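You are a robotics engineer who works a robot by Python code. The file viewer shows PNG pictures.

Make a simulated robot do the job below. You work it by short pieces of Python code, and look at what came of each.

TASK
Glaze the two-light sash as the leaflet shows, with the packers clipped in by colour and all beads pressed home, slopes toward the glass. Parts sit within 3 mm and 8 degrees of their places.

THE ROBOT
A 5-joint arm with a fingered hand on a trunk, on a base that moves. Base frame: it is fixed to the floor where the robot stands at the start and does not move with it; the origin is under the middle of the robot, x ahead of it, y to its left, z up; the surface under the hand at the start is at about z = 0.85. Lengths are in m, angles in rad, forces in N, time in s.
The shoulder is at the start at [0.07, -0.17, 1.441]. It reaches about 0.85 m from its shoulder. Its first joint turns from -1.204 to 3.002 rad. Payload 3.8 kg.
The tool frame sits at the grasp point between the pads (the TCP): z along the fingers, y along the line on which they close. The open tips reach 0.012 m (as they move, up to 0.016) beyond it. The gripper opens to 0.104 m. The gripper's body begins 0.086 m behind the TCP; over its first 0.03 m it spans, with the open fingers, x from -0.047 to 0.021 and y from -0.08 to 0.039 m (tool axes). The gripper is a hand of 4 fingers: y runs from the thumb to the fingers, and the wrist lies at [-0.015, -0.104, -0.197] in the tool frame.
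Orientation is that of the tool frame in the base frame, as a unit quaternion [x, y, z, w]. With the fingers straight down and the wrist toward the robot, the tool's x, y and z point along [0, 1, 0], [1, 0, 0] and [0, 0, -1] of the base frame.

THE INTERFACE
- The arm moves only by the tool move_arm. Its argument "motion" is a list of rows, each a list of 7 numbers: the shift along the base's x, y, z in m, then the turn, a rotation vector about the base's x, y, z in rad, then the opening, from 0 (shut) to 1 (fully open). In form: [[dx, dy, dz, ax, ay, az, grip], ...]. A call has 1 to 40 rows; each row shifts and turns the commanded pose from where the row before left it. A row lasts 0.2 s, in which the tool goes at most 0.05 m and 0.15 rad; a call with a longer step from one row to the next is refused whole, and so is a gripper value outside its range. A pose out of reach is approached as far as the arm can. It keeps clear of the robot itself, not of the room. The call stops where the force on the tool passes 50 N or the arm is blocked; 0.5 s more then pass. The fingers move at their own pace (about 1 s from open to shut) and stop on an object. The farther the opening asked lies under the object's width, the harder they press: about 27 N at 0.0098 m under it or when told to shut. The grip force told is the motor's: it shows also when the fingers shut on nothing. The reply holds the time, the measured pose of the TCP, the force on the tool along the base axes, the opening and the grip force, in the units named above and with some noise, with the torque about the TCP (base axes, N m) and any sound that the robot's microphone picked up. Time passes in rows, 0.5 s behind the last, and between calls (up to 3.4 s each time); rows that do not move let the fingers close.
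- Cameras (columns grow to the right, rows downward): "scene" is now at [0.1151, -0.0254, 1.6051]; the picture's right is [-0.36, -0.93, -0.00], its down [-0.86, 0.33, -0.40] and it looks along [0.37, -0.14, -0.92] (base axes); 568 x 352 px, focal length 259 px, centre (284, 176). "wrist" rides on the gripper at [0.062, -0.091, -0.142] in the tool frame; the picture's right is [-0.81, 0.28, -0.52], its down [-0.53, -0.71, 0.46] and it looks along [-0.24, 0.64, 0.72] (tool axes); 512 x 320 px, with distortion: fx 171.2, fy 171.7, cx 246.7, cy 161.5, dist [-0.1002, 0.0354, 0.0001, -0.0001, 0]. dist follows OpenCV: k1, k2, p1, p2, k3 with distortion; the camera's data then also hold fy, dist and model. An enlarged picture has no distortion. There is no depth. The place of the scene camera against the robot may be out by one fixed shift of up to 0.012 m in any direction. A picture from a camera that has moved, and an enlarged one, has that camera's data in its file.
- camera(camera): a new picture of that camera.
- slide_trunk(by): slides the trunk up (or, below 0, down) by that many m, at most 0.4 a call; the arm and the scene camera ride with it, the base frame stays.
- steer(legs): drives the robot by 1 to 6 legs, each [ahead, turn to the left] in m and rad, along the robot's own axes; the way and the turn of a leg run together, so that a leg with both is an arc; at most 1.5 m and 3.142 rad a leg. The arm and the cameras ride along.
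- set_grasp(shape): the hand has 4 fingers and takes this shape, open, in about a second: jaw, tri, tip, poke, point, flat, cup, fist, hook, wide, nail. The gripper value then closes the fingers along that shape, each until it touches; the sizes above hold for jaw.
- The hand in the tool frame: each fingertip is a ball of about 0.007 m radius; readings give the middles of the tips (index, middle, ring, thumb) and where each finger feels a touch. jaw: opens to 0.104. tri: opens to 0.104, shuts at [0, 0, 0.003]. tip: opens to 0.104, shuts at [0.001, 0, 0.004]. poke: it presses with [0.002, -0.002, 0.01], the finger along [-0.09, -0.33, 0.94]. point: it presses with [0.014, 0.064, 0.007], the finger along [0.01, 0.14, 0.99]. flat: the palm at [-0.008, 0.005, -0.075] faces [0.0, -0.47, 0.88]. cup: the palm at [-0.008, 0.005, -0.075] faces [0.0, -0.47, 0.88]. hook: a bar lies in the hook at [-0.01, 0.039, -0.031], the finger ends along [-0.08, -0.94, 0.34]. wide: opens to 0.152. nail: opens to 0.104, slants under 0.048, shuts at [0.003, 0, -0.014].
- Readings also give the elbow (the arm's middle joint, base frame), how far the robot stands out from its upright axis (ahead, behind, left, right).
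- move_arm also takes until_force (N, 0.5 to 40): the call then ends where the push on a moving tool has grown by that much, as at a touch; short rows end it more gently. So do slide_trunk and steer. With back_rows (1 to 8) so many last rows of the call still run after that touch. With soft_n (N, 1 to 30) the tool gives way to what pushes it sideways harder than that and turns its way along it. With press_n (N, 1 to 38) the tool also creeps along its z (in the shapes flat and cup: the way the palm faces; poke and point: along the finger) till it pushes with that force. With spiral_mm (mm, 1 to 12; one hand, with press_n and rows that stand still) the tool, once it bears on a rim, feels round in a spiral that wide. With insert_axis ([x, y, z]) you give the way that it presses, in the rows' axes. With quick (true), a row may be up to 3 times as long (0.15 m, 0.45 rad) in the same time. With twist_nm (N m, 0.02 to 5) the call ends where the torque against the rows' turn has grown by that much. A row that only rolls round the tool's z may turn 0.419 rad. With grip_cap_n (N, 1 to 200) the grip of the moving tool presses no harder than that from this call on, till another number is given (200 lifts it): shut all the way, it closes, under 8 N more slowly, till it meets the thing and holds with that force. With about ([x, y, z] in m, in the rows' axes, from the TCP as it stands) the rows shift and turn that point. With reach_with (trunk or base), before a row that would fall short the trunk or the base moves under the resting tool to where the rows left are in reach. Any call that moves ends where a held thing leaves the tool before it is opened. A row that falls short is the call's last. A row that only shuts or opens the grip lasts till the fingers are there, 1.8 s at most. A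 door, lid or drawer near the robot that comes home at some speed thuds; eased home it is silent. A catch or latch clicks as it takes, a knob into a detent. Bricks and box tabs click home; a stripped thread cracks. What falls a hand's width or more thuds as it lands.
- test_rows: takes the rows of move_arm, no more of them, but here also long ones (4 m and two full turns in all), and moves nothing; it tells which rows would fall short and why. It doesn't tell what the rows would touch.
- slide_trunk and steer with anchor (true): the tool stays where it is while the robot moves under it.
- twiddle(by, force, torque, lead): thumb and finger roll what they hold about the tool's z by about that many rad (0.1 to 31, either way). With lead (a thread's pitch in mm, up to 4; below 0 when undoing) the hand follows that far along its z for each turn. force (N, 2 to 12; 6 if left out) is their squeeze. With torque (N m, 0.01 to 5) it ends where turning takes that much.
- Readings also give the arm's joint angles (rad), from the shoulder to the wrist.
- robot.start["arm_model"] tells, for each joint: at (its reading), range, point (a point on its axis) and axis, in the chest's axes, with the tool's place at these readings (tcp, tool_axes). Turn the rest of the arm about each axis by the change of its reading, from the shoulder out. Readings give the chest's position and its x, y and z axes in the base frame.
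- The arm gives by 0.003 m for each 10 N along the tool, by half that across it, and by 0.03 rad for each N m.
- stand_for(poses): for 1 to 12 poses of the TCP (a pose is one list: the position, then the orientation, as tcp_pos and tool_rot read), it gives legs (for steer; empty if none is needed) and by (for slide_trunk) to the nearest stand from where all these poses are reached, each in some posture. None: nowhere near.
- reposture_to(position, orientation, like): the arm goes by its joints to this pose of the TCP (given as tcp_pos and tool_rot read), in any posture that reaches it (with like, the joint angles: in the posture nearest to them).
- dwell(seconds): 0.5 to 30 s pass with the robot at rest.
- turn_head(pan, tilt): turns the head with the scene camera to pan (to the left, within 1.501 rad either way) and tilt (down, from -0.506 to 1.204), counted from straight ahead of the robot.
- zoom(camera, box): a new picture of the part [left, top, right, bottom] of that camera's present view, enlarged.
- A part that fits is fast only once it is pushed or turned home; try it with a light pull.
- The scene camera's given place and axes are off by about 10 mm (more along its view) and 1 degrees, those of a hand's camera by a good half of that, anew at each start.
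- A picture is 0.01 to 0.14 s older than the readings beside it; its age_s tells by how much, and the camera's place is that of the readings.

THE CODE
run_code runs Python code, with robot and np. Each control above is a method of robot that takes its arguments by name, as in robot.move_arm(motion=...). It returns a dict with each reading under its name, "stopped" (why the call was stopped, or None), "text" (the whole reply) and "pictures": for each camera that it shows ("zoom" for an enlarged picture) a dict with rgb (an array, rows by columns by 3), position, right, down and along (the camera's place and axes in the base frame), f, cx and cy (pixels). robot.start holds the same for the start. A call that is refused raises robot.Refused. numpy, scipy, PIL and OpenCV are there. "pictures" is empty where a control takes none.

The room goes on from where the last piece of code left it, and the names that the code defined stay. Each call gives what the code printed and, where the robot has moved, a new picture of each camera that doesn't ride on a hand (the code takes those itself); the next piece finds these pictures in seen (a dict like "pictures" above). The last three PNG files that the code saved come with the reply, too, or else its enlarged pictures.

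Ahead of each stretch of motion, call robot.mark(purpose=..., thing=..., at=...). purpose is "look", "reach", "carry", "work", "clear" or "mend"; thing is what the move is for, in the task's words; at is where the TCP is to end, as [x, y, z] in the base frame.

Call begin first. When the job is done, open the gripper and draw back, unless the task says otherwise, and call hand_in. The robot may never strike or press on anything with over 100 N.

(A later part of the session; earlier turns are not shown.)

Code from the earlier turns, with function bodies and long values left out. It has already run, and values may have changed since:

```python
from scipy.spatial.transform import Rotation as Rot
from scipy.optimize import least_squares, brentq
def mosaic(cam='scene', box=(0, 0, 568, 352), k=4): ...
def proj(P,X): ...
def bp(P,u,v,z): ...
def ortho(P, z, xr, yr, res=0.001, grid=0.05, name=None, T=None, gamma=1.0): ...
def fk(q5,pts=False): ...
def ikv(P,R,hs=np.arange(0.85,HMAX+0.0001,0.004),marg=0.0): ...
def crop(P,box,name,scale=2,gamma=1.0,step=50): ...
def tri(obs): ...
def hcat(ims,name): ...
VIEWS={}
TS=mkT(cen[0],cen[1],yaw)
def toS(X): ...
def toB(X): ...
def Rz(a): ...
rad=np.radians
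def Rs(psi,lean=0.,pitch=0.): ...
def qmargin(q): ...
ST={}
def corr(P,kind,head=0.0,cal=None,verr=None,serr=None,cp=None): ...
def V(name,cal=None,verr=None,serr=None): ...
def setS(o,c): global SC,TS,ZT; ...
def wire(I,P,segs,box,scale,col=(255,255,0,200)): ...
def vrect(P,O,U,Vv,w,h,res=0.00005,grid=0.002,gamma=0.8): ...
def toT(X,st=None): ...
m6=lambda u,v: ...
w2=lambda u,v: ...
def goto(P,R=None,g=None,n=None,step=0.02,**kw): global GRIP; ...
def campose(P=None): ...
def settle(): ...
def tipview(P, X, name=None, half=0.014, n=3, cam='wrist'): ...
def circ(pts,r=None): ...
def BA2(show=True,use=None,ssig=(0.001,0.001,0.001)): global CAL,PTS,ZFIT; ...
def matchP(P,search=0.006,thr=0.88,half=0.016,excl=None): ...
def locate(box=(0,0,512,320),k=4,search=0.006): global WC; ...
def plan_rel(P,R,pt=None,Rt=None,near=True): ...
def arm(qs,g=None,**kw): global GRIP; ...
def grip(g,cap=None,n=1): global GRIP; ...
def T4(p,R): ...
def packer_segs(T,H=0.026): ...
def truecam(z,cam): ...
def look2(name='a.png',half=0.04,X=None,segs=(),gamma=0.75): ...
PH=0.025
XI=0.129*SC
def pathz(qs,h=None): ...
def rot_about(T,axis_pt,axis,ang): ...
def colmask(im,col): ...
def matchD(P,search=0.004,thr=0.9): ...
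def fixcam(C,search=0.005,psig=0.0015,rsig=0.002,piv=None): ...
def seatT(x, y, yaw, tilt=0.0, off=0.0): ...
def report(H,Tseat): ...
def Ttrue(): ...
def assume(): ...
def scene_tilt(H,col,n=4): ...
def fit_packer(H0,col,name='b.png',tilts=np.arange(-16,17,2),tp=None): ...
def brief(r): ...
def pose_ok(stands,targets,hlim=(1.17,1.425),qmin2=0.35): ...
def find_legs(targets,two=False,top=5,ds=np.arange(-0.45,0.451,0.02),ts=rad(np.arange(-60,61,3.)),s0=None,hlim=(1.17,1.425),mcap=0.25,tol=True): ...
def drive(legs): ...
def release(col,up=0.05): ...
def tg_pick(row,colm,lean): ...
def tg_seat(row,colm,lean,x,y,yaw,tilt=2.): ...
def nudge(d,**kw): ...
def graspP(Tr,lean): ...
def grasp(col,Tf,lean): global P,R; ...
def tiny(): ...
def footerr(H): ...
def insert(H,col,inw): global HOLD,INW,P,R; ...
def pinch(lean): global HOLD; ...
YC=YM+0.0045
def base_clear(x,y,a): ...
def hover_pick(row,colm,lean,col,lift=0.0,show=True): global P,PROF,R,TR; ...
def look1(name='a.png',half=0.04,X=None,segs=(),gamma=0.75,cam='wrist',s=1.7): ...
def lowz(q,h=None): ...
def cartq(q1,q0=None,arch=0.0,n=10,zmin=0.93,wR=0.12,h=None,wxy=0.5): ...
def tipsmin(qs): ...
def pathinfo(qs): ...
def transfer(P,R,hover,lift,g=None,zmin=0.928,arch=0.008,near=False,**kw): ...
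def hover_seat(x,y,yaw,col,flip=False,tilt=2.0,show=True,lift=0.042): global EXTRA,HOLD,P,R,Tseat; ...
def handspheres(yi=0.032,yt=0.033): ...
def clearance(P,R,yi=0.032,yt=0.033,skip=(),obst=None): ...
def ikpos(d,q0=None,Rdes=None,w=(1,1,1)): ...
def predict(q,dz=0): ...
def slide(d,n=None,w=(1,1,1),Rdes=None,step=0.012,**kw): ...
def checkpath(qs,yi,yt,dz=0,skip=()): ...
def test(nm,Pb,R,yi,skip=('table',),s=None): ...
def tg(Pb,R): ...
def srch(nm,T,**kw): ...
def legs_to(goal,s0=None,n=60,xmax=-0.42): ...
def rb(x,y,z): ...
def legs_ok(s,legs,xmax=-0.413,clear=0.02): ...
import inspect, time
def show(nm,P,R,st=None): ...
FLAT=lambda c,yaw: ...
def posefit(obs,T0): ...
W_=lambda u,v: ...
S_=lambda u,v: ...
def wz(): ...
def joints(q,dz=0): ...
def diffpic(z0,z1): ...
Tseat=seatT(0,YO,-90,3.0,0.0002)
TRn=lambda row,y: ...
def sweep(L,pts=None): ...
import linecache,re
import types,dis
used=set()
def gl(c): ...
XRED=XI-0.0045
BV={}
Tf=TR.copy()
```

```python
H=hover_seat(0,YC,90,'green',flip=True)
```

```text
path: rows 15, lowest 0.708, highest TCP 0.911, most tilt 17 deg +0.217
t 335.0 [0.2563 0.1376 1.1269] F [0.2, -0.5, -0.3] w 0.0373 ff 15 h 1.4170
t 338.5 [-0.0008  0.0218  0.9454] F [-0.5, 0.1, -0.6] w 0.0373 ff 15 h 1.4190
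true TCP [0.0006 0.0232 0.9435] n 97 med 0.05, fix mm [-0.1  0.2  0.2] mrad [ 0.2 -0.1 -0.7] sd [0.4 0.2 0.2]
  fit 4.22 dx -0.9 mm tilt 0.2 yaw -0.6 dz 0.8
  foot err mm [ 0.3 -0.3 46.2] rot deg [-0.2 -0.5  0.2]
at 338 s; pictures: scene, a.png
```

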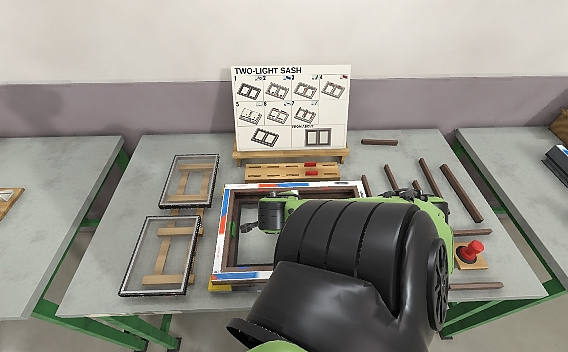

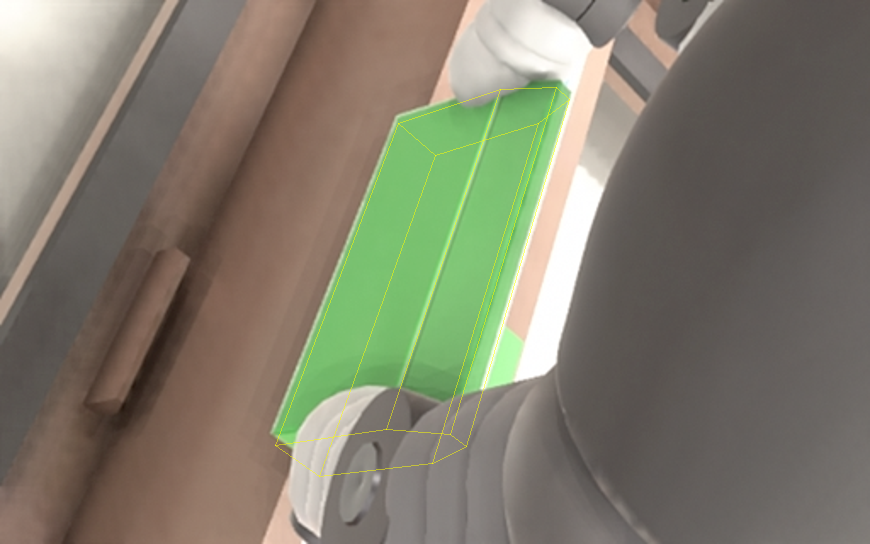

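```python
s_=insert(H,'green',[0,1,0]); print(s_)
if s_:
    release('green packer',0.05)
    Tf=hover_pick('n',4,-15,'red')
else: look1(X=Tseat[:3,3]-[0,0,.008],segs=packer_segs(seatT(0,YC,90),PH),half=0.035)
```

```text
t 342.0 [-0.0016  0.0226  0.8966] F [-1.0, -1.5, 6.7] w 0.0372 ff 15 h 1.3708 snap
  foot err mm [-1.3  0.4  0.1] rot deg [-0.  -0.4  0.1]
snap
t 344.8 [-0.0015  0.0226  0.8969] F [0.3, 0.4, 0.6] w 0.0496 ff 0 h 1.3698
  tips [0.0003, 0.032, 0.0033] [0.0, -0.0328, 0.0037]
t 345.7 [-0.0012  0.0221  0.9481] F [0.3, -0.3, 0.1] w 0.0496 ff 0 h 1.4201
  path: rows 15, lowest 0.930, highest TCP 0.995, most tilt 19 deg +0.000
t 349.2 [ 0.2106 -0.0711  0.996 ] F [1.4, -0.8, 0.2] w 0.0562 ff 0 h 1.4202
t 350.5 [ 0.2097 -0.0709  0.9342] F [-0.8, 0.7, 1.0] w 0.0562 ff 0 h 1.3590
true TCP [ 0.2115 -0.0697  0.933 ] n 133 med 0.05, fix mm [-0.5 -0.4  0.2] mrad [ 0.3  0.2 -2. ] sd [0.1 0.3 0.4]
  fit 3.47 dx -1.7 mm tilt 0.2 yaw -0.1 dz 2.1
  packer at [ 0.213  -0.0705  0.9189] hand err [-0.0001  0.0005  0.0212]
at 350 s; pictures: scene, a.png
```

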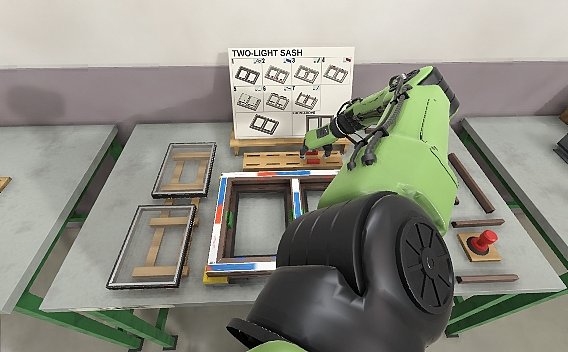

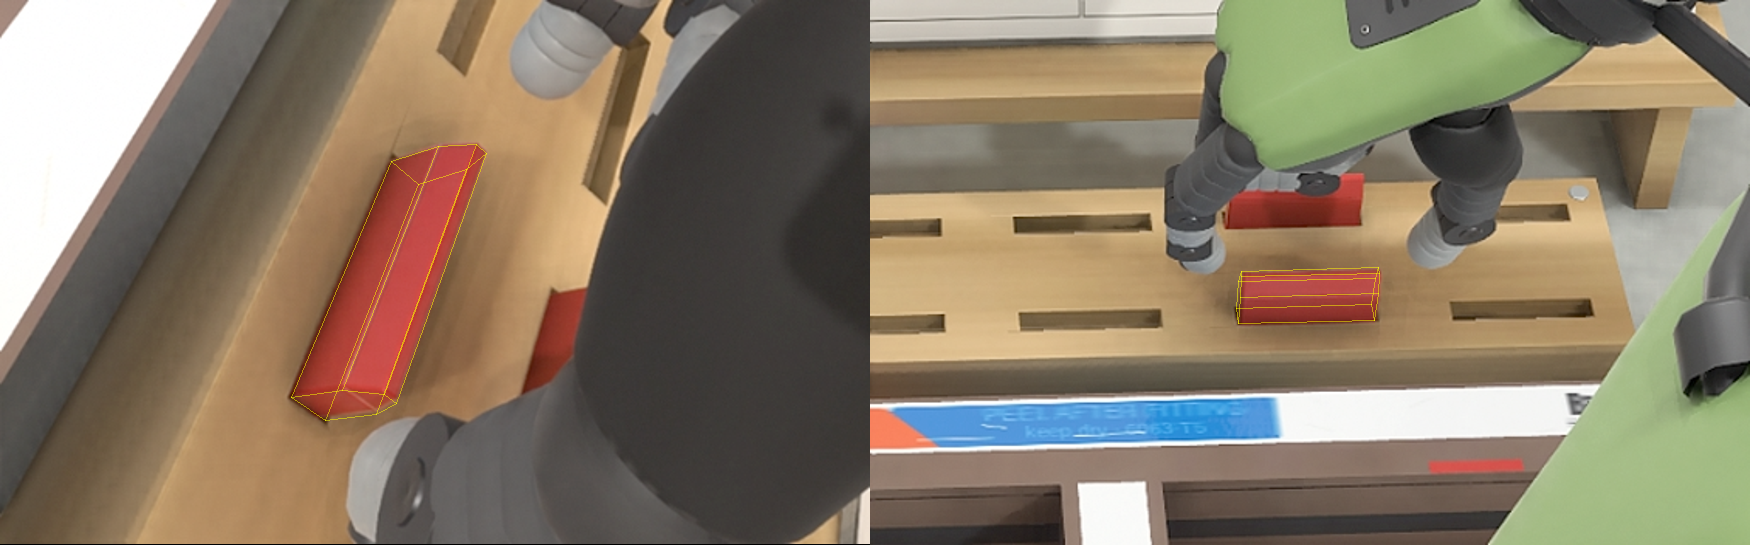

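```python
grasp('red',TR.copy(),-15)
H=hover_seat(XRED,0.1095*SC,180,'red',flip=True)
```

```text
t 352.3 [ 0.2112 -0.0708  0.9124] F [0.2, -0.9, -0.1] w 0.0562 ff 0 h 1.3357
true TCP [ 0.2118 -0.0703  0.911 ] n 119 med 0.05, fix mm [-1.1  0.4  0.2] mrad [ 0.5 -0.1 -2. ] sd [0.2 0.3 0.4]
  at grasp: err [ 0.2 -0.1 -0.8]
t 353.4 [ 0.2109 -0.0706  0.9124] F [-0.1, 0.3, -0.5] w 0.0395 ff 15 h 1.3358
  tips [0.0011, 0.0264, 0.0042] [0.0001, -0.027, 0.0027]
  touch [[0.0011, 0.0222, 0.0045], None, None, [0.0004, -0.0223, 0.0025]]
  path: rows 7, lowest 0.889, highest TCP 0.918, most tilt 17 deg +0.042
t 354.6 [ 0.2115 -0.0717  0.9534] F [-0.4, -0.1, 1.0] w 0.0394 ff 15 h 1.3763
t 356.4 [0.1187 0.1093 0.9501] F [0.5, 0.0, 0.1] w 0.0394 ff 14 h 1.3768
true TCP [0.1198 0.1113 0.9489] n 62 med 0.08, fix mm [-1.1 -0.  -0.3] mrad [ 0.3  0.5 -0.9] sd [0.4 0.3 0.3]
  scene: width 53.3 px, model 41.7, per deg 0.65 -> tilt +15.0
  fit 4.77 dx -1.5 mm tilt 0.4 yaw 0.1 dz 1.0
  foot err mm [-0.5  2.  51.8] rot deg [ 0.  -0.2 -0.1]
at 356 s; pictures: scene, a.png
```

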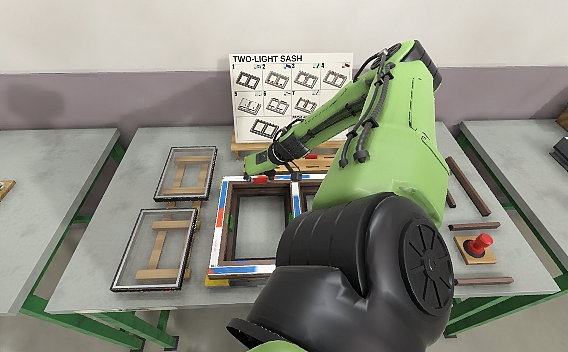

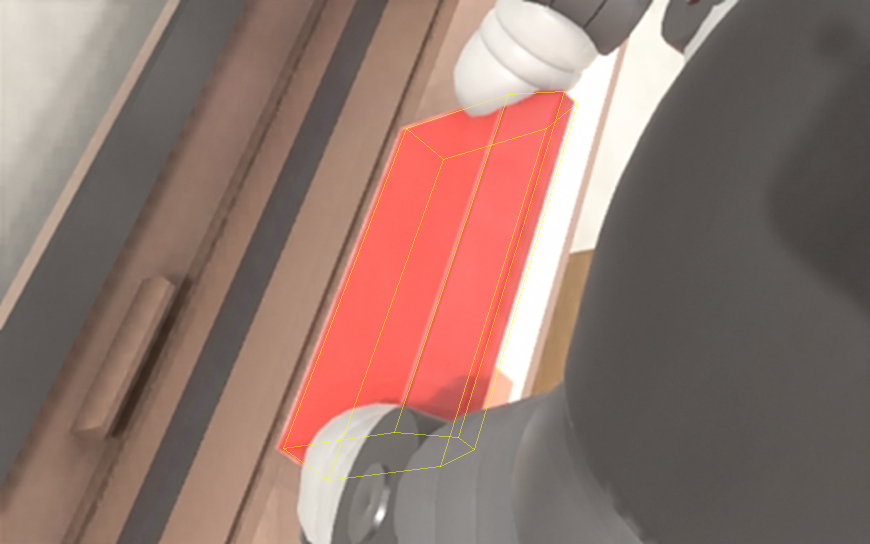

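```python
s_=insert(H,'red',[-1,0,0]); print(s_)
if s_:
    release('red packer',0.05)
    Tf=hover_pick('f',4,-15,'red')
else: look1(X=Tseat[:3,3]-[0,0,.008],segs=packer_segs(seatT(XRED,0.1095*SC,180),PH),half=0.035)
```

```text
t 356.9 [0.1208 0.1074 0.9481] F [-0.1, 0.6, -0.2] w 0.0394 ff 14 h 1.3766
true TCP [0.1205 0.1086 0.9471] n 67 med 0.07, fix mm [ 0.3  1.  -0.7] mrad [-0.  -0.5 -0.1] sd [0.3 0.2 0.3]
  foot err mm [ 0.1 -0.6 50. ] rot deg [ 0.1 -0.1 -0. ]
t 360.7 [0.1194 0.1089 0.8976] F [0.7, -0.7, 7.3] w 0.0393 ff 15 h 1.3268 snap
  foot err mm [ 0.4  0.4 -0.9] rot deg [ 0.  -0.3 -0. ]
snap
t 362.9 [0.1198 0.1098 0.8978] F [-0.6, -0.5, 1.0] w 0.0495 ff 0 h 1.3248
  tips [0.0013, 0.0319, 0.004] [0.0015, -0.0332, 0.0031]
t 364.1 [0.1206 0.1079 0.9472] F [-0.3, 0.2, 0.1] w 0.0494 ff 0 h 1.3763
  path: rows 7, lowest 0.937, highest TCP 1.013, most tilt 17 deg +0.000
t 366.0 [ 0.2552 -0.0716  1.0126] F [0.4, -0.2, 0.2] w 0.0560 ff 0 h 1.3763
t 367.5 [ 0.2541 -0.0721  0.9356] F [0.1, -0.3, 0.4] w 0.0560 ff 0 h 1.2980
true TCP [ 0.2558 -0.0711  0.9349] n 100 med 0.04, fix mm [-0.   0.  -0.2] mrad [-0.1 -0.  -2.2] sd [0.1 0.4 0.5]
  fit 3.35 dx -1.6 mm tilt 0.3 yaw -0.1 dz 1.9
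  packer at [ 0.2572 -0.0705  0.9187] hand err [ 0.0002 -0.0009  0.0231]
at 367 s; pictures: scene, a.png
```

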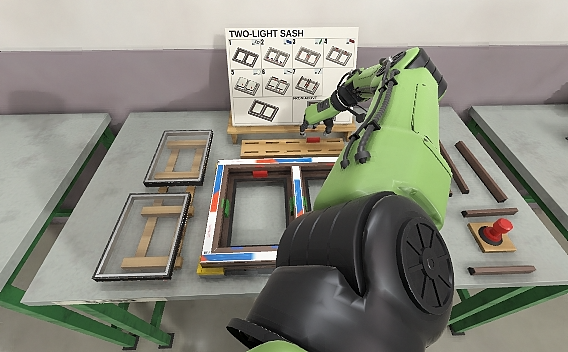

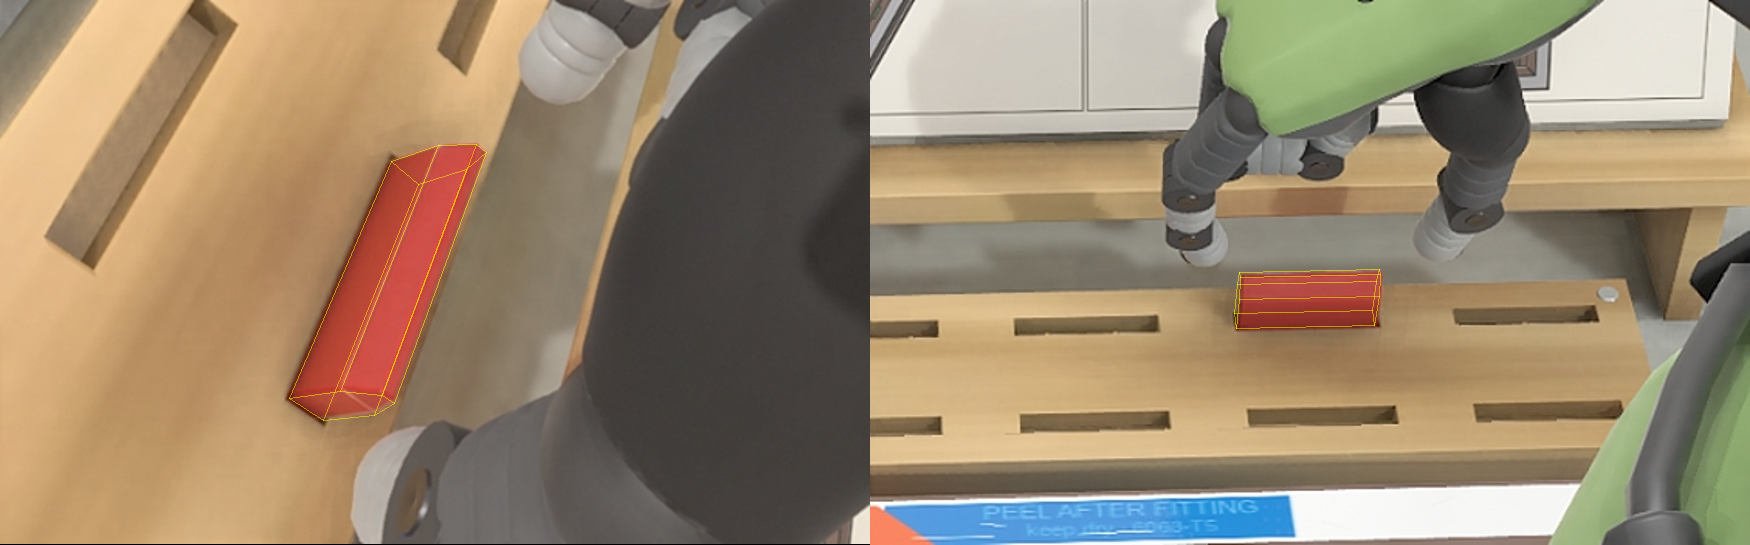

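```python
grasp('red',TR.copy(),-15)
H=hover_seat(XRED,-0.1095*SC,180,'red',flip=True)
```

```text
t 369.6 [ 0.2553 -0.0719  0.9111] F [-0.1, -0.4, -0.2] w 0.0560 ff 0 h 1.2753
true TCP [ 0.2557 -0.0713  0.9106] n 92 med 0.04, fix mm [-0.9 -0.7  0.3] mrad [-0.3  0.1 -1. ] sd [0.1 0.5 0.5]
  at grasp: err [ 0.1 -1.1 -1.2]
t 370.6 [ 0.2549 -0.0716  0.9113] F [0.4, 0.2, 0.4] w 0.0393 ff 15 h 1.2753
  tips [0.0001, 0.0267, 0.0037] [-0.0004, -0.0273, 0.0029]
  touch [[-0.0005, 0.023, 0.0042], None, None, [0.0001, -0.0221, 0.0032]]
  path: rows 7, lowest 0.738, highest TCP 0.912, most tilt 17 deg +0.190
t 373.4 [ 0.2557 -0.0721  1.1003] F [0.0, -0.8, -0.3] w 0.0393 ff 15 h 1.4624
t 375.2 [ 0.1189 -0.1089  0.9443] F [-0.4, -1.1, -0.4] w 0.0393 ff 15 h 1.4650
true TCP [ 0.1203 -0.107   0.9433] n 120 med 0.06, fix mm [ 0.7 -0.3  0.2] mrad [ 1.4 -0.6 -1.8] sd [0.4 0.3 0.3]
  scene: width 35.5 px, model 35.8, per deg 0.64 -> tilt -0.5
  fit 4.67 dx -1.7 mm tilt 0.0 yaw 0.8 dz 1.0
  foot err mm [ 0.2  2.7 46.7] rot deg [-0.1 -0.4 -0.2]
at 375 s; pictures: scene, a.png
```

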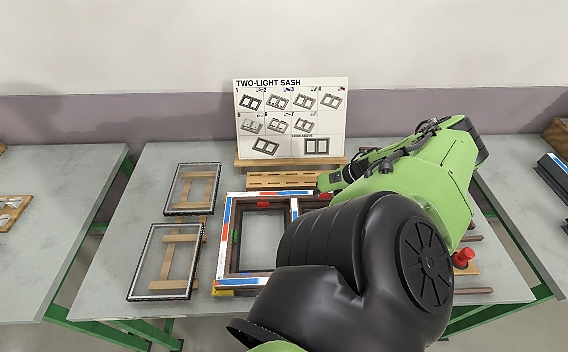

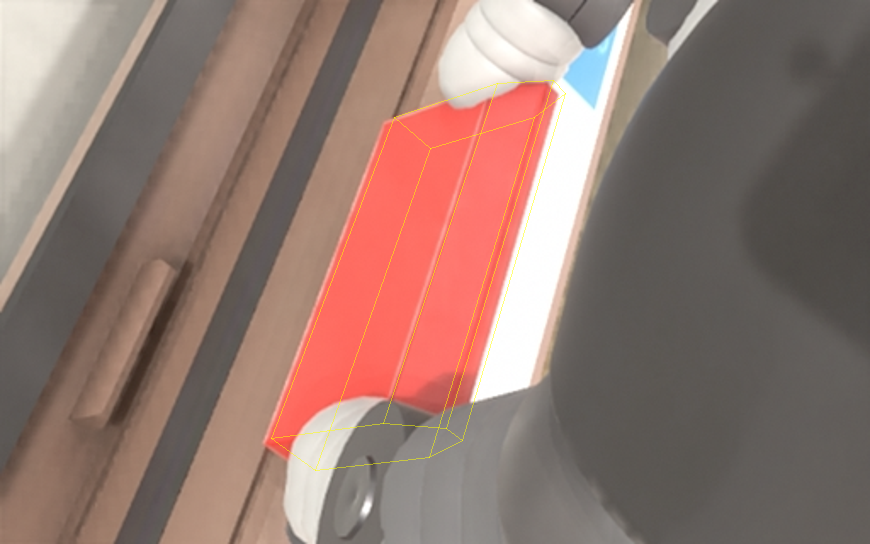

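```python
s_=insert(H,'red',[-1,0,0]); print(s_)
look1(X=Tseat[:3,3]-[0,0,.008],segs=packer_segs(seatT(XRED,-0.1095*SC,180),PH),half=0.035)
```

```text
t 375.9 [ 0.1199 -0.1125  0.9447] F [-0.1, -0.3, -0.2] w 0.0393 ff 15 h 1.4637
true TCP [ 0.1205 -0.1113  0.944 ] n 118 med 0.05, fix mm [-0.6 -0.1 -1.3] mrad [-0.9 -0.8 -0.2] sd [0.3 0.2 0.3]
  foot err mm [ 0.1 -1.6 47.4] rot deg [-0.   0.3  0.3]
t 378.6 [ 0.1204 -0.1124  0.9091] F [-1.3, 1.0, -0.3] w 0.0389 ff 15 h 1.4272
true TCP [ 0.1207 -0.1112  0.9091] n 78 med 0.04, fix mm [ 1.1  0.8 -0.7] mrad [-0.1  0.5 -1. ] sd [0.6 0.5 0.4]
  foot err mm [ 0.4 -1.5 12.4] rot deg [-0.   0.3  0.3]
  nudge turns by 0.05 deg
t 379.3 [ 0.1202 -0.1119  0.9101] F [-0.8, 0.7, -0.1] w 0.0389 ff 15 h 1.4273
t 381.1 [ 0.1197 -0.1118  0.8968] F [-0.2, -1.0, 6.5] w 0.0391 ff 15 h 1.4131 the force on the tool changed by as much as was asked; the c snap
  foot err mm [ 1.3  1.1 -0.7] rot deg [-0.   0.6  0.3]
snap
at 381 s; pictures: scene, a.png
```

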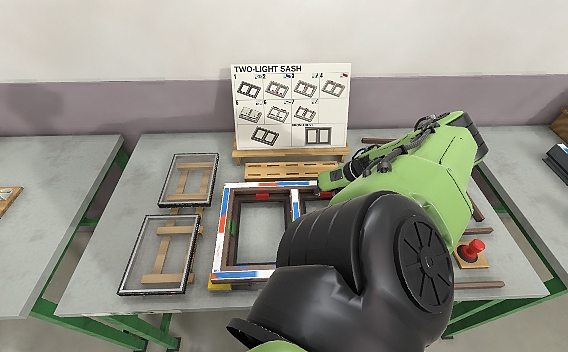

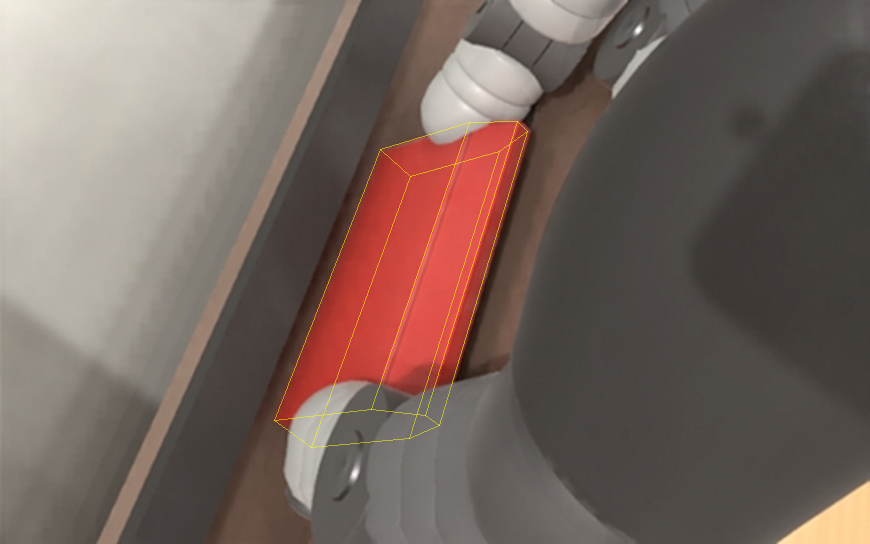

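```python
release('red packer',0.06)
locate((0,0,512,320))
SV=corr(mosaic(box=(100,40,568,320),k=5),'s',ST['th']); BV['b2']=SV
uv=lambda X:proj(SV,toB(X))
def cut(C,X,hw,hh,s=1.0,gamma=0.9):
    c=proj(C,toB(X)); return crop(C,(int(c[0]-hw),int(c[1]-hh),int(c[0]+hw),int(c[1]+hh)),None,s,gamma,0)
cut(SV,[0.41,0,1.03],330,250,2.0).save('a.png')
ortho(SV,0.901,(-0.25,0.4),(-0.05,0.55),res=0.0006,grid=0.05,name='b.png',T=TS)
print(SV['rgb'].shape)
```

```text
t 382.9 [ 0.1209 -0.1102  0.897 ] F [-1.3, 0.9, 0.6] w 0.0505 ff 0 h 1.4123
  tips [0.0017, 0.0328, 0.0041] [0.0007, -0.0328, 0.003]
t 384.1 [ 0.1206 -0.1103  0.9565] F [-0.2, -0.5, 0.0] w 0.0494 ff 0 h 1.4721
true TCP [ 0.1218 -0.1092  0.9558] n 140 med 0.04, fix mm [-0.   0.5  1. ] mrad [ 2.5  0.2 -1.4] sd [0.3 0.2 0.3]
(1408, 2840, 3)
at 384 s; pictures: scene, a.png, b.png
```

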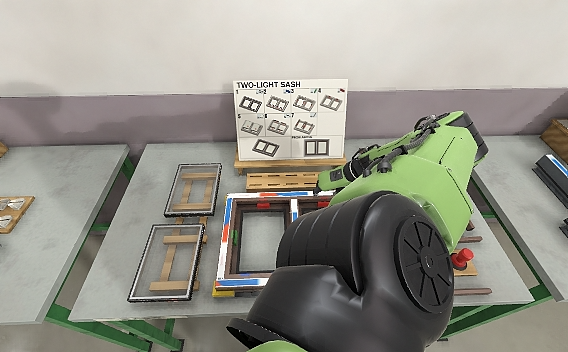

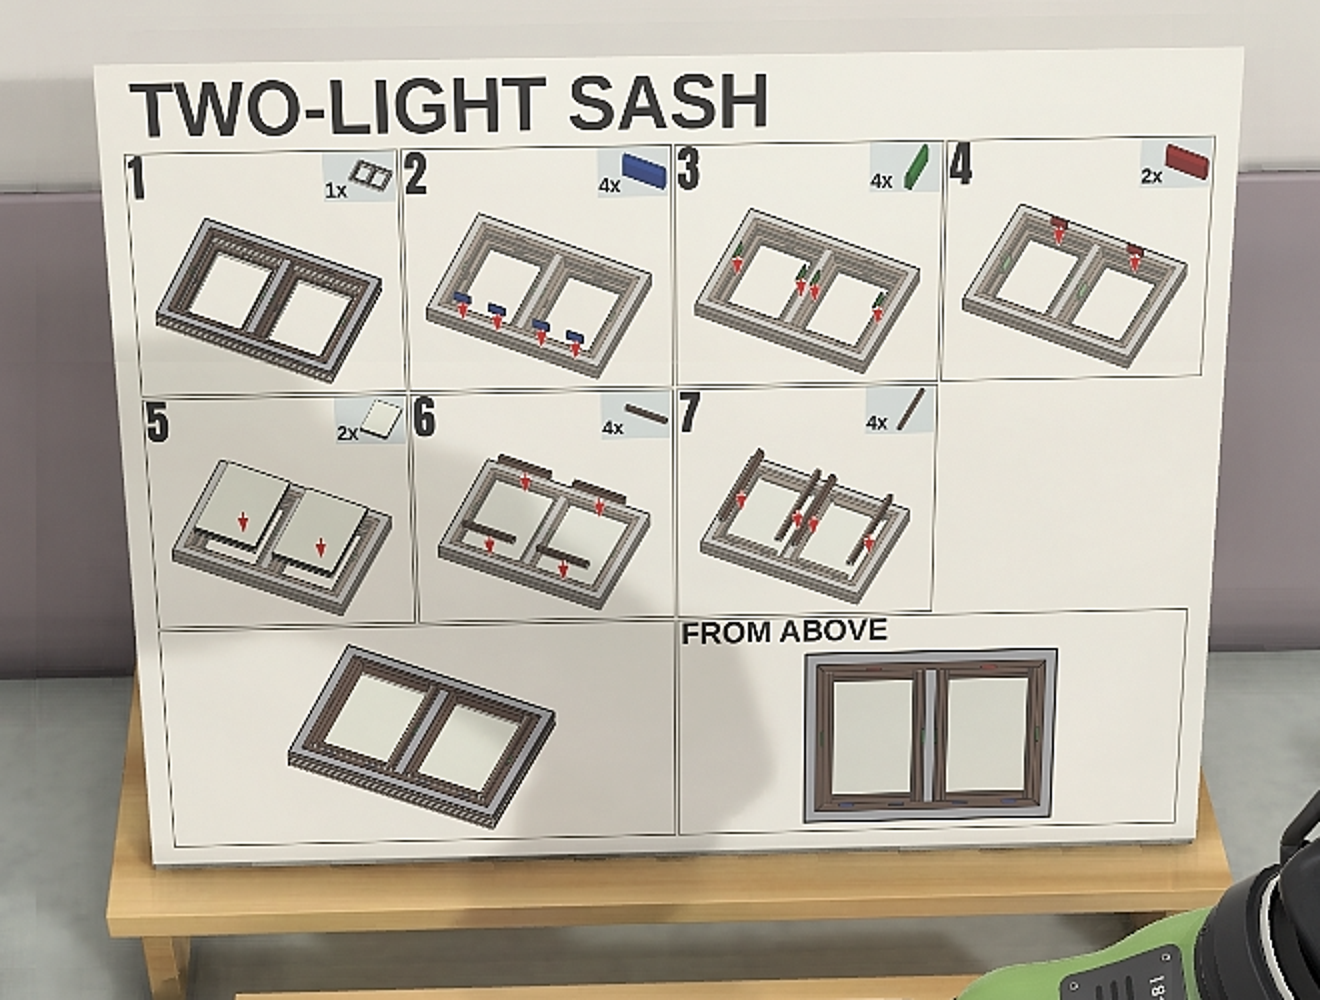

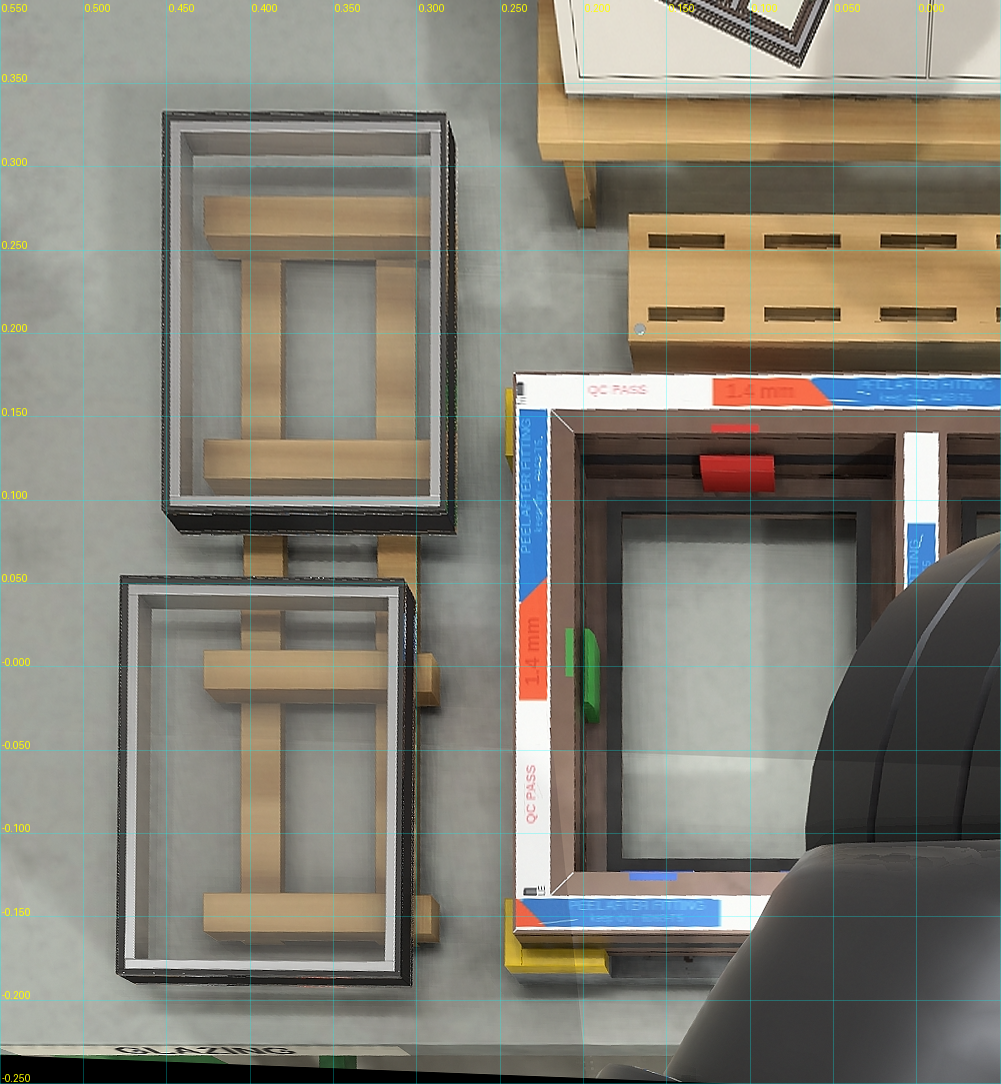

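```python
P1=BV['b1']
# lifter in the stored view, and in the first views
c=np.array([870,640]); a=crop(P1,(690,540,1000,770),None,3,0.85,20)
Lb=toS(bp(P1,836,661,0.866)); print(Lb)
ims=[a]
for nm in VIEWS:
    C=V(nm); u_,v_=proj(C,toB(Lb+[0,0,0.02])); d_=(toB(Lb)-C['position'])@np.array(C['along'])
    h_,w_=C['rgb'].shape[:2]
    print(nm,np.round([u_,v_]),round(d_,2),(w_,h_),round(C['f']/d_/1000,2),np.round(toS(C['position']),2))
a.save('a.png')
W=WC
ortho(W,0.903,(-0.14,0.14),(-0.24,0.24),res=0.0004,grid=0.02,name='b.png',T=TS)
```

```text
[-0.0981 -0.5111  0.866 ]
M1 [1971.  626.] 0.69 (2272, 704) 1.5 [-0.26  0.05  1.65]
M2 [2066. 1131.] 0.7 (2272, 1408) 1.48 [-0.28  0.07  1.62]
M3 [1470.  563.] 0.89 (2272, 1056) 1.16 [-0.29  0.01  1.64]
W0 [ 972. 1733.] 0.16 (1949, 1236) 3.74 [-0.05 -0.31  1.12]
M4 [1563. 1817.] 0.48 (1704, 1056) 1.61 [-0.32  0.12  1.62]
M5 [1383. 1847.] 0.46 (1136, 1056) 2.26 [-0.36 -0.07  1.64]
W1 [1941. -735.] -0.19 (1949, 1236) -3.19 [0.04 0.03 1.12]
W2 [2931. -957.] -0.13 (1949, 1236) -4.68 [ 0.21 -0.01  1.1 ]
M6 [1373. 1822.] 0.37 (1136, 704) 2.79 [-0.36 -0.07  1.52]
W3 [2926. -957.] -0.13 (1949, 1236) -4.69 [ 0.21 -0.02  1.1 ]
M7 [1370. 1820.] 0.37 (1136, 704) 2.79 [-0.36 -0.07  1.52]
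ZI [ 4032. -2946.] -0.13 (512, 320) -9.06 [ 0.21 -0.02  1.1 ]
ZS [1760. 2975.] 0.37 (568, 352) 4.87 [-0.36 -0.07  1.52]
at 384 s; pictures: a.png, b.png
```

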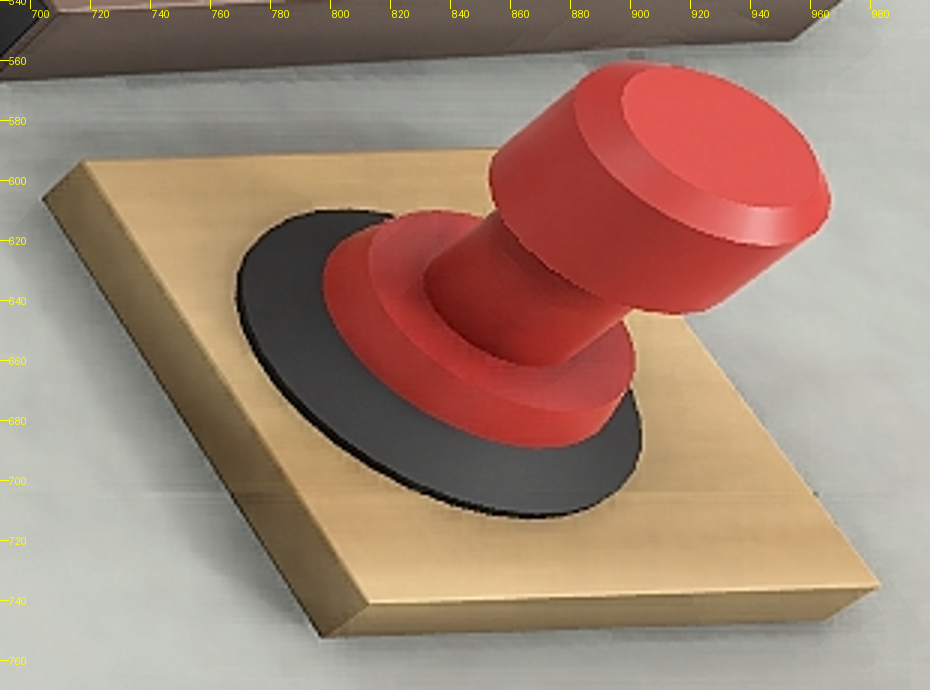

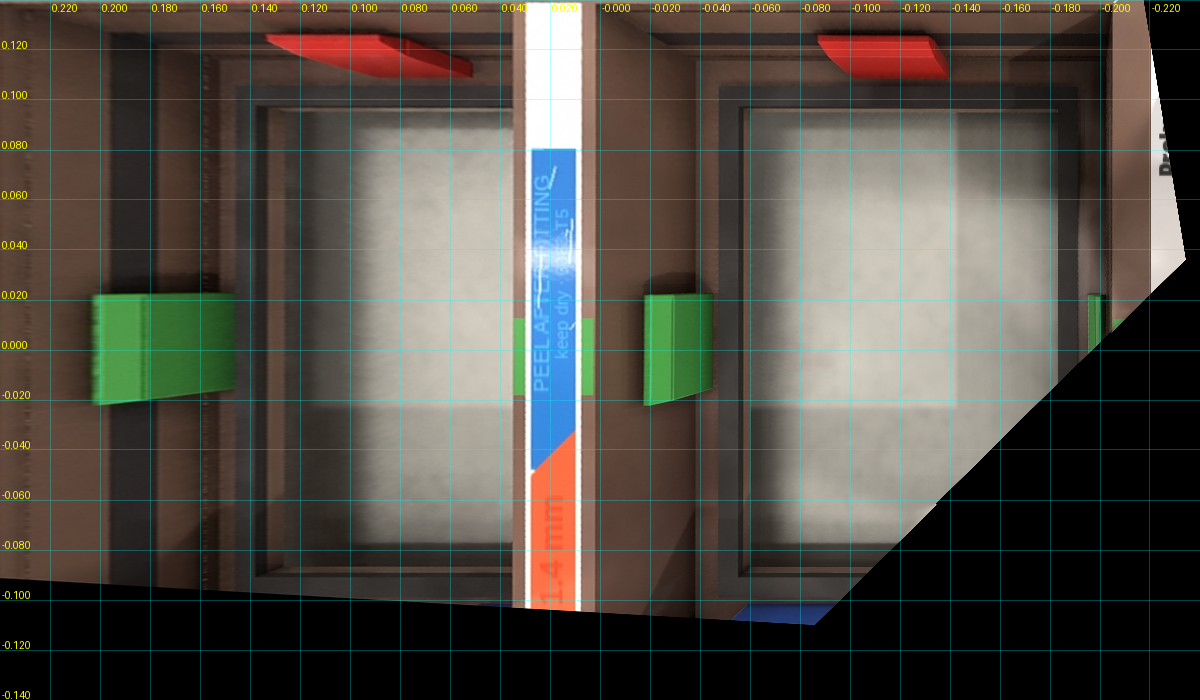

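```python
views={'b1':BV['b1'],'b2':BV['b2'],'M2':V('M2'),'M3':V('M3'),'M1':V('M1')}
def sideview(C,c,w=0.1,h=0.1,res=0.00025,zc=0.895,grid=0.01):
    d=toS(C['position'])-c; d[2]=0; d/=np.linalg.norm(d); U=np.cross([0,0,1],d)
    return vrect(C,[c[0],c[1],zc],U,[0,0,1],w,h,res=res,grid=grid)
ims=[]
for k in ('b1','b2','M2','M3'):
    C=views[k]; c=proj(C,toB(Lb+[0,0,0.025])); s=C['f']/((toB(Lb)-C['position'])@np.array(C['along']))*0.065
    box=(int(c[0]-s),int(c[1]-s),int(c[0]+s),int(c[1]+s)); sc=450/(2*s); print(k,box,round(sc,3))
    ims.append(crop(C,box,None,sc,0.85,20))
hcat(ims,'a.png')
```

```text
b1 (739, 502, 1001, 765) 1.712
b2 (2204, 992, 2407, 1195) 2.211
M2 (1975, 1034, 2168, 1227) 2.336
M3 (1395, 484, 1546, 635) 2.978
at 384 s; pictures: a.png
```

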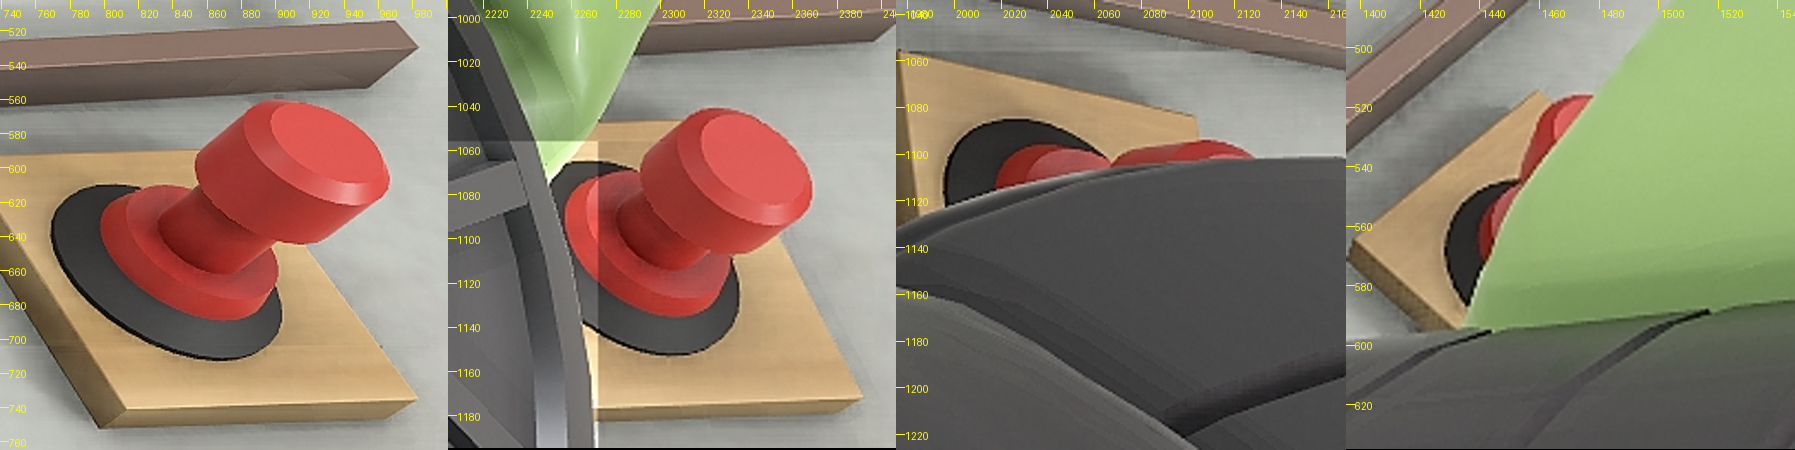

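```python
C=BV['b1']; f3=lambda u,v:(690+u/3,540+v/3)
# pad corners: bottom on the table, top straight above
b0=toS(bp(C,*f3(322,637),0.85)); b1_=toS(bp(C,*f3(42,198),0.85)); print(b0,b1_)
def height(C,b,uv): 
    return least_squares(lambda z:proj(C,toB([b[0],b[1],z[0]]))-np.array(uv),[0.87]).x[0]
zp=height(C,b0,f3(369,604)); print('pad top',zp,height(C,b1_,f3(85,160)))
print([np.round(toS(bp(C,*f3(*uv_),zp)),4) for uv_ in ((369,604),(85,160),(881,584))])
def circfit(C,pts,z=None,xy=None):
    def res(x):
        zz_=z if z is not None else x[3]; c=xy if xy is not None else x[:2]
        return np.r_[[np.linalg.norm(toS(bp(C,*p_,zz_))[:2]-c)-x[2] for p_ in pts],1e-6*(x-x0)]
    x0=np.array([Lb[0],Lb[1],0.02,0.92]); s=least_squares(res,x0); print('   rms mm %.2f'%(1000*np.sqrt(np.mean(s.fun**2)))); return s.x
disc=[f3(*p_) for p_ in ((236,295),(252,358),(300,420),(370,472),(450,507),(530,519),(600,500),(642,440),(270,228),(340,208))]
d=circfit(C,disc,z=zp+0.0005); print('disc',d); LXY=d[:2]
top=[f3(*p_) for p_ in ((622,102),(640,73),(690,65),(750,88),(800,135),(817,175),(800,203),(765,208),(700,188),(645,145))]
print('top',circfit(C,top,xy=LXY), circfit(C,top,z=0.925))
sh=[f3(*p_) for p_ in ((574,115),(590,82),(585,150),(640,203),(700,234),(760,246),(810,235),(830,203))]
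print('knob upper',circfit(C,sh,xy=LXY))
lo=[f3(*p_) for p_ in ((489,178),(500,212),(550,265),(610,300),(670,314),(712,307))]
print('knob lower',circfit(C,lo,xy=LXY))
print('neck foot',circfit(C,[f3(*p_) for p_ in ((424,285),(440,320),(485,354),(530,366),(565,355))],xy=LXY))
print('flange top',circfit(C,[f3(*p_) for p_ in ((369,255),(385,305),(440,365),(510,402),(570,411),(620,395),(635,360),(400,217),(450,211))],xy=LXY))
print('flange foot',circfit(C,[f3(*p_) for p_ in ((323,285),(340,335),(400,397),(470,435),(540,448),(590,437))],xy=LXY))
C2=BV['b2']; g2=lambda u,v:(2204+(u-448)/2.211,992+v/2.211)
print('tri top',toS(tri([(C,f3(719,136)),(C2,g2(755,158))])[0]))
tiny()
```

```text
[-0.1379 -0.4781  0.85  ] [-0.0544 -0.4779  0.85  ]
pad top 0.8615644222895114 0.8623641336276927
[array([-0.1381, -0.4781,  0.8616]), array([-0.0541, -0.4787,  0.8616]), array([-0.1378, -0.5621,  0.8616])]
   rms mm 0.45
disc [-0.0956 -0.5142  0.0295  0.92  ]
   rms mm 0.28
   rms mm 0.28
top [-0.0981 -0.5111  0.0129  0.929 ] [-0.093  -0.5188  0.013   0.92  ]
   rms mm 0.34
knob upper [-0.0981 -0.5111  0.0168  0.9241]
   rms mm 0.10
knob lower [-0.0981 -0.5111  0.017   0.9052]
   rms mm 3.51
neck foot [-0.0981 -0.5111  0.0438  0.8367]
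   rms mm 0.21
flange top [-0.0981 -0.5111  0.0188  0.8788]
   rms mm 0.13
flange foot [-0.0981 -0.5111  0.021   0.8707]
tri top [-0.094  -0.5171  0.9263]
at 384 s; pictures: a.png
```

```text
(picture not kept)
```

```python
LIF=np.array([-0.0955,-0.516,0.862]); GZ=0.046   # TCP above the cup's foot
PN=np.array([-0.066,0.394,0.901]); PF=np.array([0.213,0.3675,0.901]); LL_=np.array([0,0.1093,0.901]); LR_=np.array([0,-0.1093,0.901])
up_=np.array([0,0,GZ])
xs=np.arange(-0.42,-0.60,-0.03); ys=np.arange(0.45,-0.3,-0.04); hd=rad(np.arange(0,121,10))
STs=np.array([(x,y,a) for x in xs for y in ys for a in hd if base_clear(x,y,a)>0.02]); print(len(STs))
psis=np.arange(-30,181,15); MM={}
t0=time.time()
for nm,Pp in (('PN',PN),('PF',PF),('L',LL_),('R',LR_)):
    o=[pose_ok(STs,[(Pp+up_,Rs(ps,0))],(1.12,1.43)) for ps in psis]; MM[nm]=(np.array([a[0] for a in o]),np.array([a[1][:,0] for a in o]))
print(time.time()-t0)
def pair(a,b):
    m=np.minimum(MM[a][0],MM[b][0]); return m.max(0),m.argmax(0)
for a,b,c,d in (('PN','L','PF','R'),('PN','R','PF','L')):
    (m1,k1),(m2,k2)=pair(a,b),pair(c,d); m=np.minimum(m1,m2); print(a,b,c,d)
    for i in np.argsort(-m)[:6]: print('  m %.2f'%m[i],np.round(STs[i][:2],2),round(np.degrees(STs[i][2])),'psi',psis[k1[i]],psis[k2[i]],'h',np.round([MM[a][1][k1[i],i],MM[b][1][k1[i],i],MM[c][1][k2[i],i],MM[d][1][k2[i],i]],2),np.round([m1[i],m2[i]],2))
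tiny()
```

```text
1378
4.9089579582214355
PN L PF R
  m 0.18 [-0.54  0.45] 30 psi 45 -15 h [1.3  1.41 1.41 1.41] [0.19 0.18]
  m 0.13 [-0.57  0.45] 30 psi 30 -15 h [1.3  1.41 1.38 1.38] [0.22 0.13]
  m 0.13 [-0.57  0.33] 40 psi 75 45 h [1.26 1.4  1.12 1.38] [0.13 0.17]
  m 0.12 [-0.51  0.41] 30 psi 60 45 h [1.27 1.42 1.12 1.34] [0.12 0.13]
  m 0.11 [-0.57  0.37] 40 psi 75 30 h [1.31 1.4  1.23 1.39] [0.11 0.12]
  m 0.08 [-0.51  0.45] 30 psi 60 30 h [1.32 1.42 1.22 1.34] [0.13 0.08]
PN R PF L
  m 0.14 [-0.54  0.29] 40 psi 60 0 h [1.22 1.41 1.41 1.42] [0.14 0.16]
  m 0.12 [-0.57  0.45] 30 psi 0 30 h [1.41 1.36 1.14 1.41] [0.21 0.12]
  m 0.08 [-0.57  0.29] 40 psi 60 0 h [1.22 1.38 1.41 1.41] [0.15 0.08]
  m 0.03 [-0.57  0.41] 30 psi 0 30 h [1.29 1.39 1.13 1.4 ] [0.18 0.03]
  m -1.00 [-0.57 -0.27] 30 psi -30 -30 h [0. 0. 0. 0.] [-1. -1.]
  m -1.00 [-0.57 -0.27] 40 psi -30 -30 h [0. 0. 0. 0.] [-1. -1.]
at 384 s; pictures: a.png
```

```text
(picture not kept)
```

```python
def J6(q):
    p0,R0_=fk(q); J=np.zeros((6,6))
    for k in range(5):
        d=np.zeros(5); d[k]=1e-5; p,Rr=fk(q+d); J[:3,k]=(p-p0)/1e-5; J[3:,k]=Rot.from_matrix(Rr@R0_.T).as_rotvec()/1e-5
    J[2,5]=1; return J
def hsens(q):
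    Ji=np.linalg.inv(J6(q)); return np.hypot(Ji[5,0],Ji[5,1]), abs(Ji[5,5])*rad(1)*1000, np.hypot(Ji[5,3],Ji[5,4])*rad(1)*1000
def detail(st,Pp,ps,hl=(1.1,1.45)):
    k=[u for u in ikv(((np.array(Pp)-[st[0],st[1],0])@Rz(st[2]))[None],Rz(st[2]).T@Rs(ps,0),hs=np.arange(hl[0],hl[1],0.005),marg=0.02)[0] if u[1][1]>0.3]
    if not k: return None
    h,q=max(k,key=lambda u:qmargin(u[1])); return h,q,qmargin(q),hsens(q)
for a,b in (('PN','L'),('PF','R'),('PN','R'),('PF','L')):
    m,k=pair(a,b); print(a,b)
    for i in np.argsort(-m)[:5]:
        ps=psis[k[i]]; o=[detail(STs[i],{'PN':PN,'PF':PF,'L':LL_,'R':LR_}[n]+up_,ps) for n in (a,b)]
        print('  m %.2f'%m[i],np.round(STs[i][:2],2),round(np.degrees(STs[i][2])),'psi',ps,[('%.2f'%x[0],np.round(x[3],1).tolist()) for x in o if x])
tiny()
```

```text
PN L
  m 0.22 [-0.57  0.45] 30 psi 30 [('1.30', [0.6, 0.3, 4.2]), ('1.41', [0.8, 0.9, 2.1])]
  m 0.21 [-0.57  0.41] 30 psi 45 [('1.26', [1.0, 0.3, 3.1]), ('1.39', [0.8, 1.1, 2.1])]
  m 0.20 [-0.48 -0.11] 80 psi 45 [('1.26', [7.7, 34.2, 58.9]), ('1.40', [1.4, 2.8, 6.5])]
  m 0.20 [-0.54  0.45] 20 psi 60 [('1.19', [2.1, 0.9, 0.8]), ('1.34', [1.0, 1.4, 3.4])]
  m 0.19 [-0.54  0.45] 30 psi 45 [('1.30', [1.0, 0.7, 2.2]), ('1.41', [0.8, 1.3, 2.5])]
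PF R
  m 0.21 [-0.54  0.33] 40 psi 45 [('1.17', [1.6, 5.1, 8.1]), ('1.41', [1.2, 2.6, 5.0])]
  m 0.18 [-0.54  0.45] 30 psi -15 [('1.41', [2.7, 15.7, 28.2]), ('1.41', [1.2, 0.5, 3.9])]
  m 0.17 [-0.57  0.33] 40 psi 45 [('1.12', [2.4, 7.9, 11.6]), ('1.38', [1.4, 2.9, 5.5])]
  m 0.14 [-0.51  0.33] 70 psi 30 [('1.42', [0.8, 0.2, 1.7]), ('1.34', [6.1, 6.7, 32.2])]
  m 0.13 [-0.57  0.45] 30 psi -15 [('1.38', [3.1, 18.0, 30.7]), ('1.38', [1.2, 0.8, 3.4])]
PN R
  m 0.24 [-0.54  0.45] 30 psi 0 [('1.37', [2.5, 9.5, 20.0]), ('1.39', [1.4, 1.7, 4.6])]
  m 0.21 [-0.57  0.33] 40 psi 45 [('1.27', [0.7, 0.9, 4.5]), ('1.38', [1.4, 2.9, 5.5])]
  m 0.21 [-0.57  0.45] 30 psi 0 [('1.41', [2.4, 10.5, 21.6]), ('1.36', [1.5, 2.0, 4.7])]
  m 0.18 [-0.57  0.45] 40 psi -15 [('1.38', [1.6, 3.6, 14.4]), ('1.40', [1.5, 1.0, 5.4])]
  m 0.18 [-0.57  0.41] 30 psi 0 [('1.29', [4.5, 15.4, 28.6]), ('1.39', [1.2, 1.2, 3.7])]
PF L
  m 0.37 [-0.45 -0.11] 80 psi 15 [('1.35', [3.3, 14.1, 26.3]), ('1.42', [1.2, 1.1, 12.9])]
  m 0.37 [-0.42 -0.19] 80 psi 30 [('1.16', [6.5, 30.2, 47.3]), ('1.39', [1.7, 4.5, 15.3])]
  m 0.33 [-0.48  0.05] 60 psi 15 [('1.37', [3.3, 18.4, 32.6]), ('1.42', [1.4, 1.2, 17.7])]
  m 0.22 [-0.45 -0.03] 70 psi 15 [('1.35', [3.3, 16.5, 31.4]), ('1.39', [1.3, 1.1, 13.1])]
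  m 0.21 [-0.42  0.01] 80 psi -15 [('1.39', [2.3, 5.1, 20.3]), ('1.41', [1.4, 1.9, 11.7])]
at 384 s; pictures: a.png
```

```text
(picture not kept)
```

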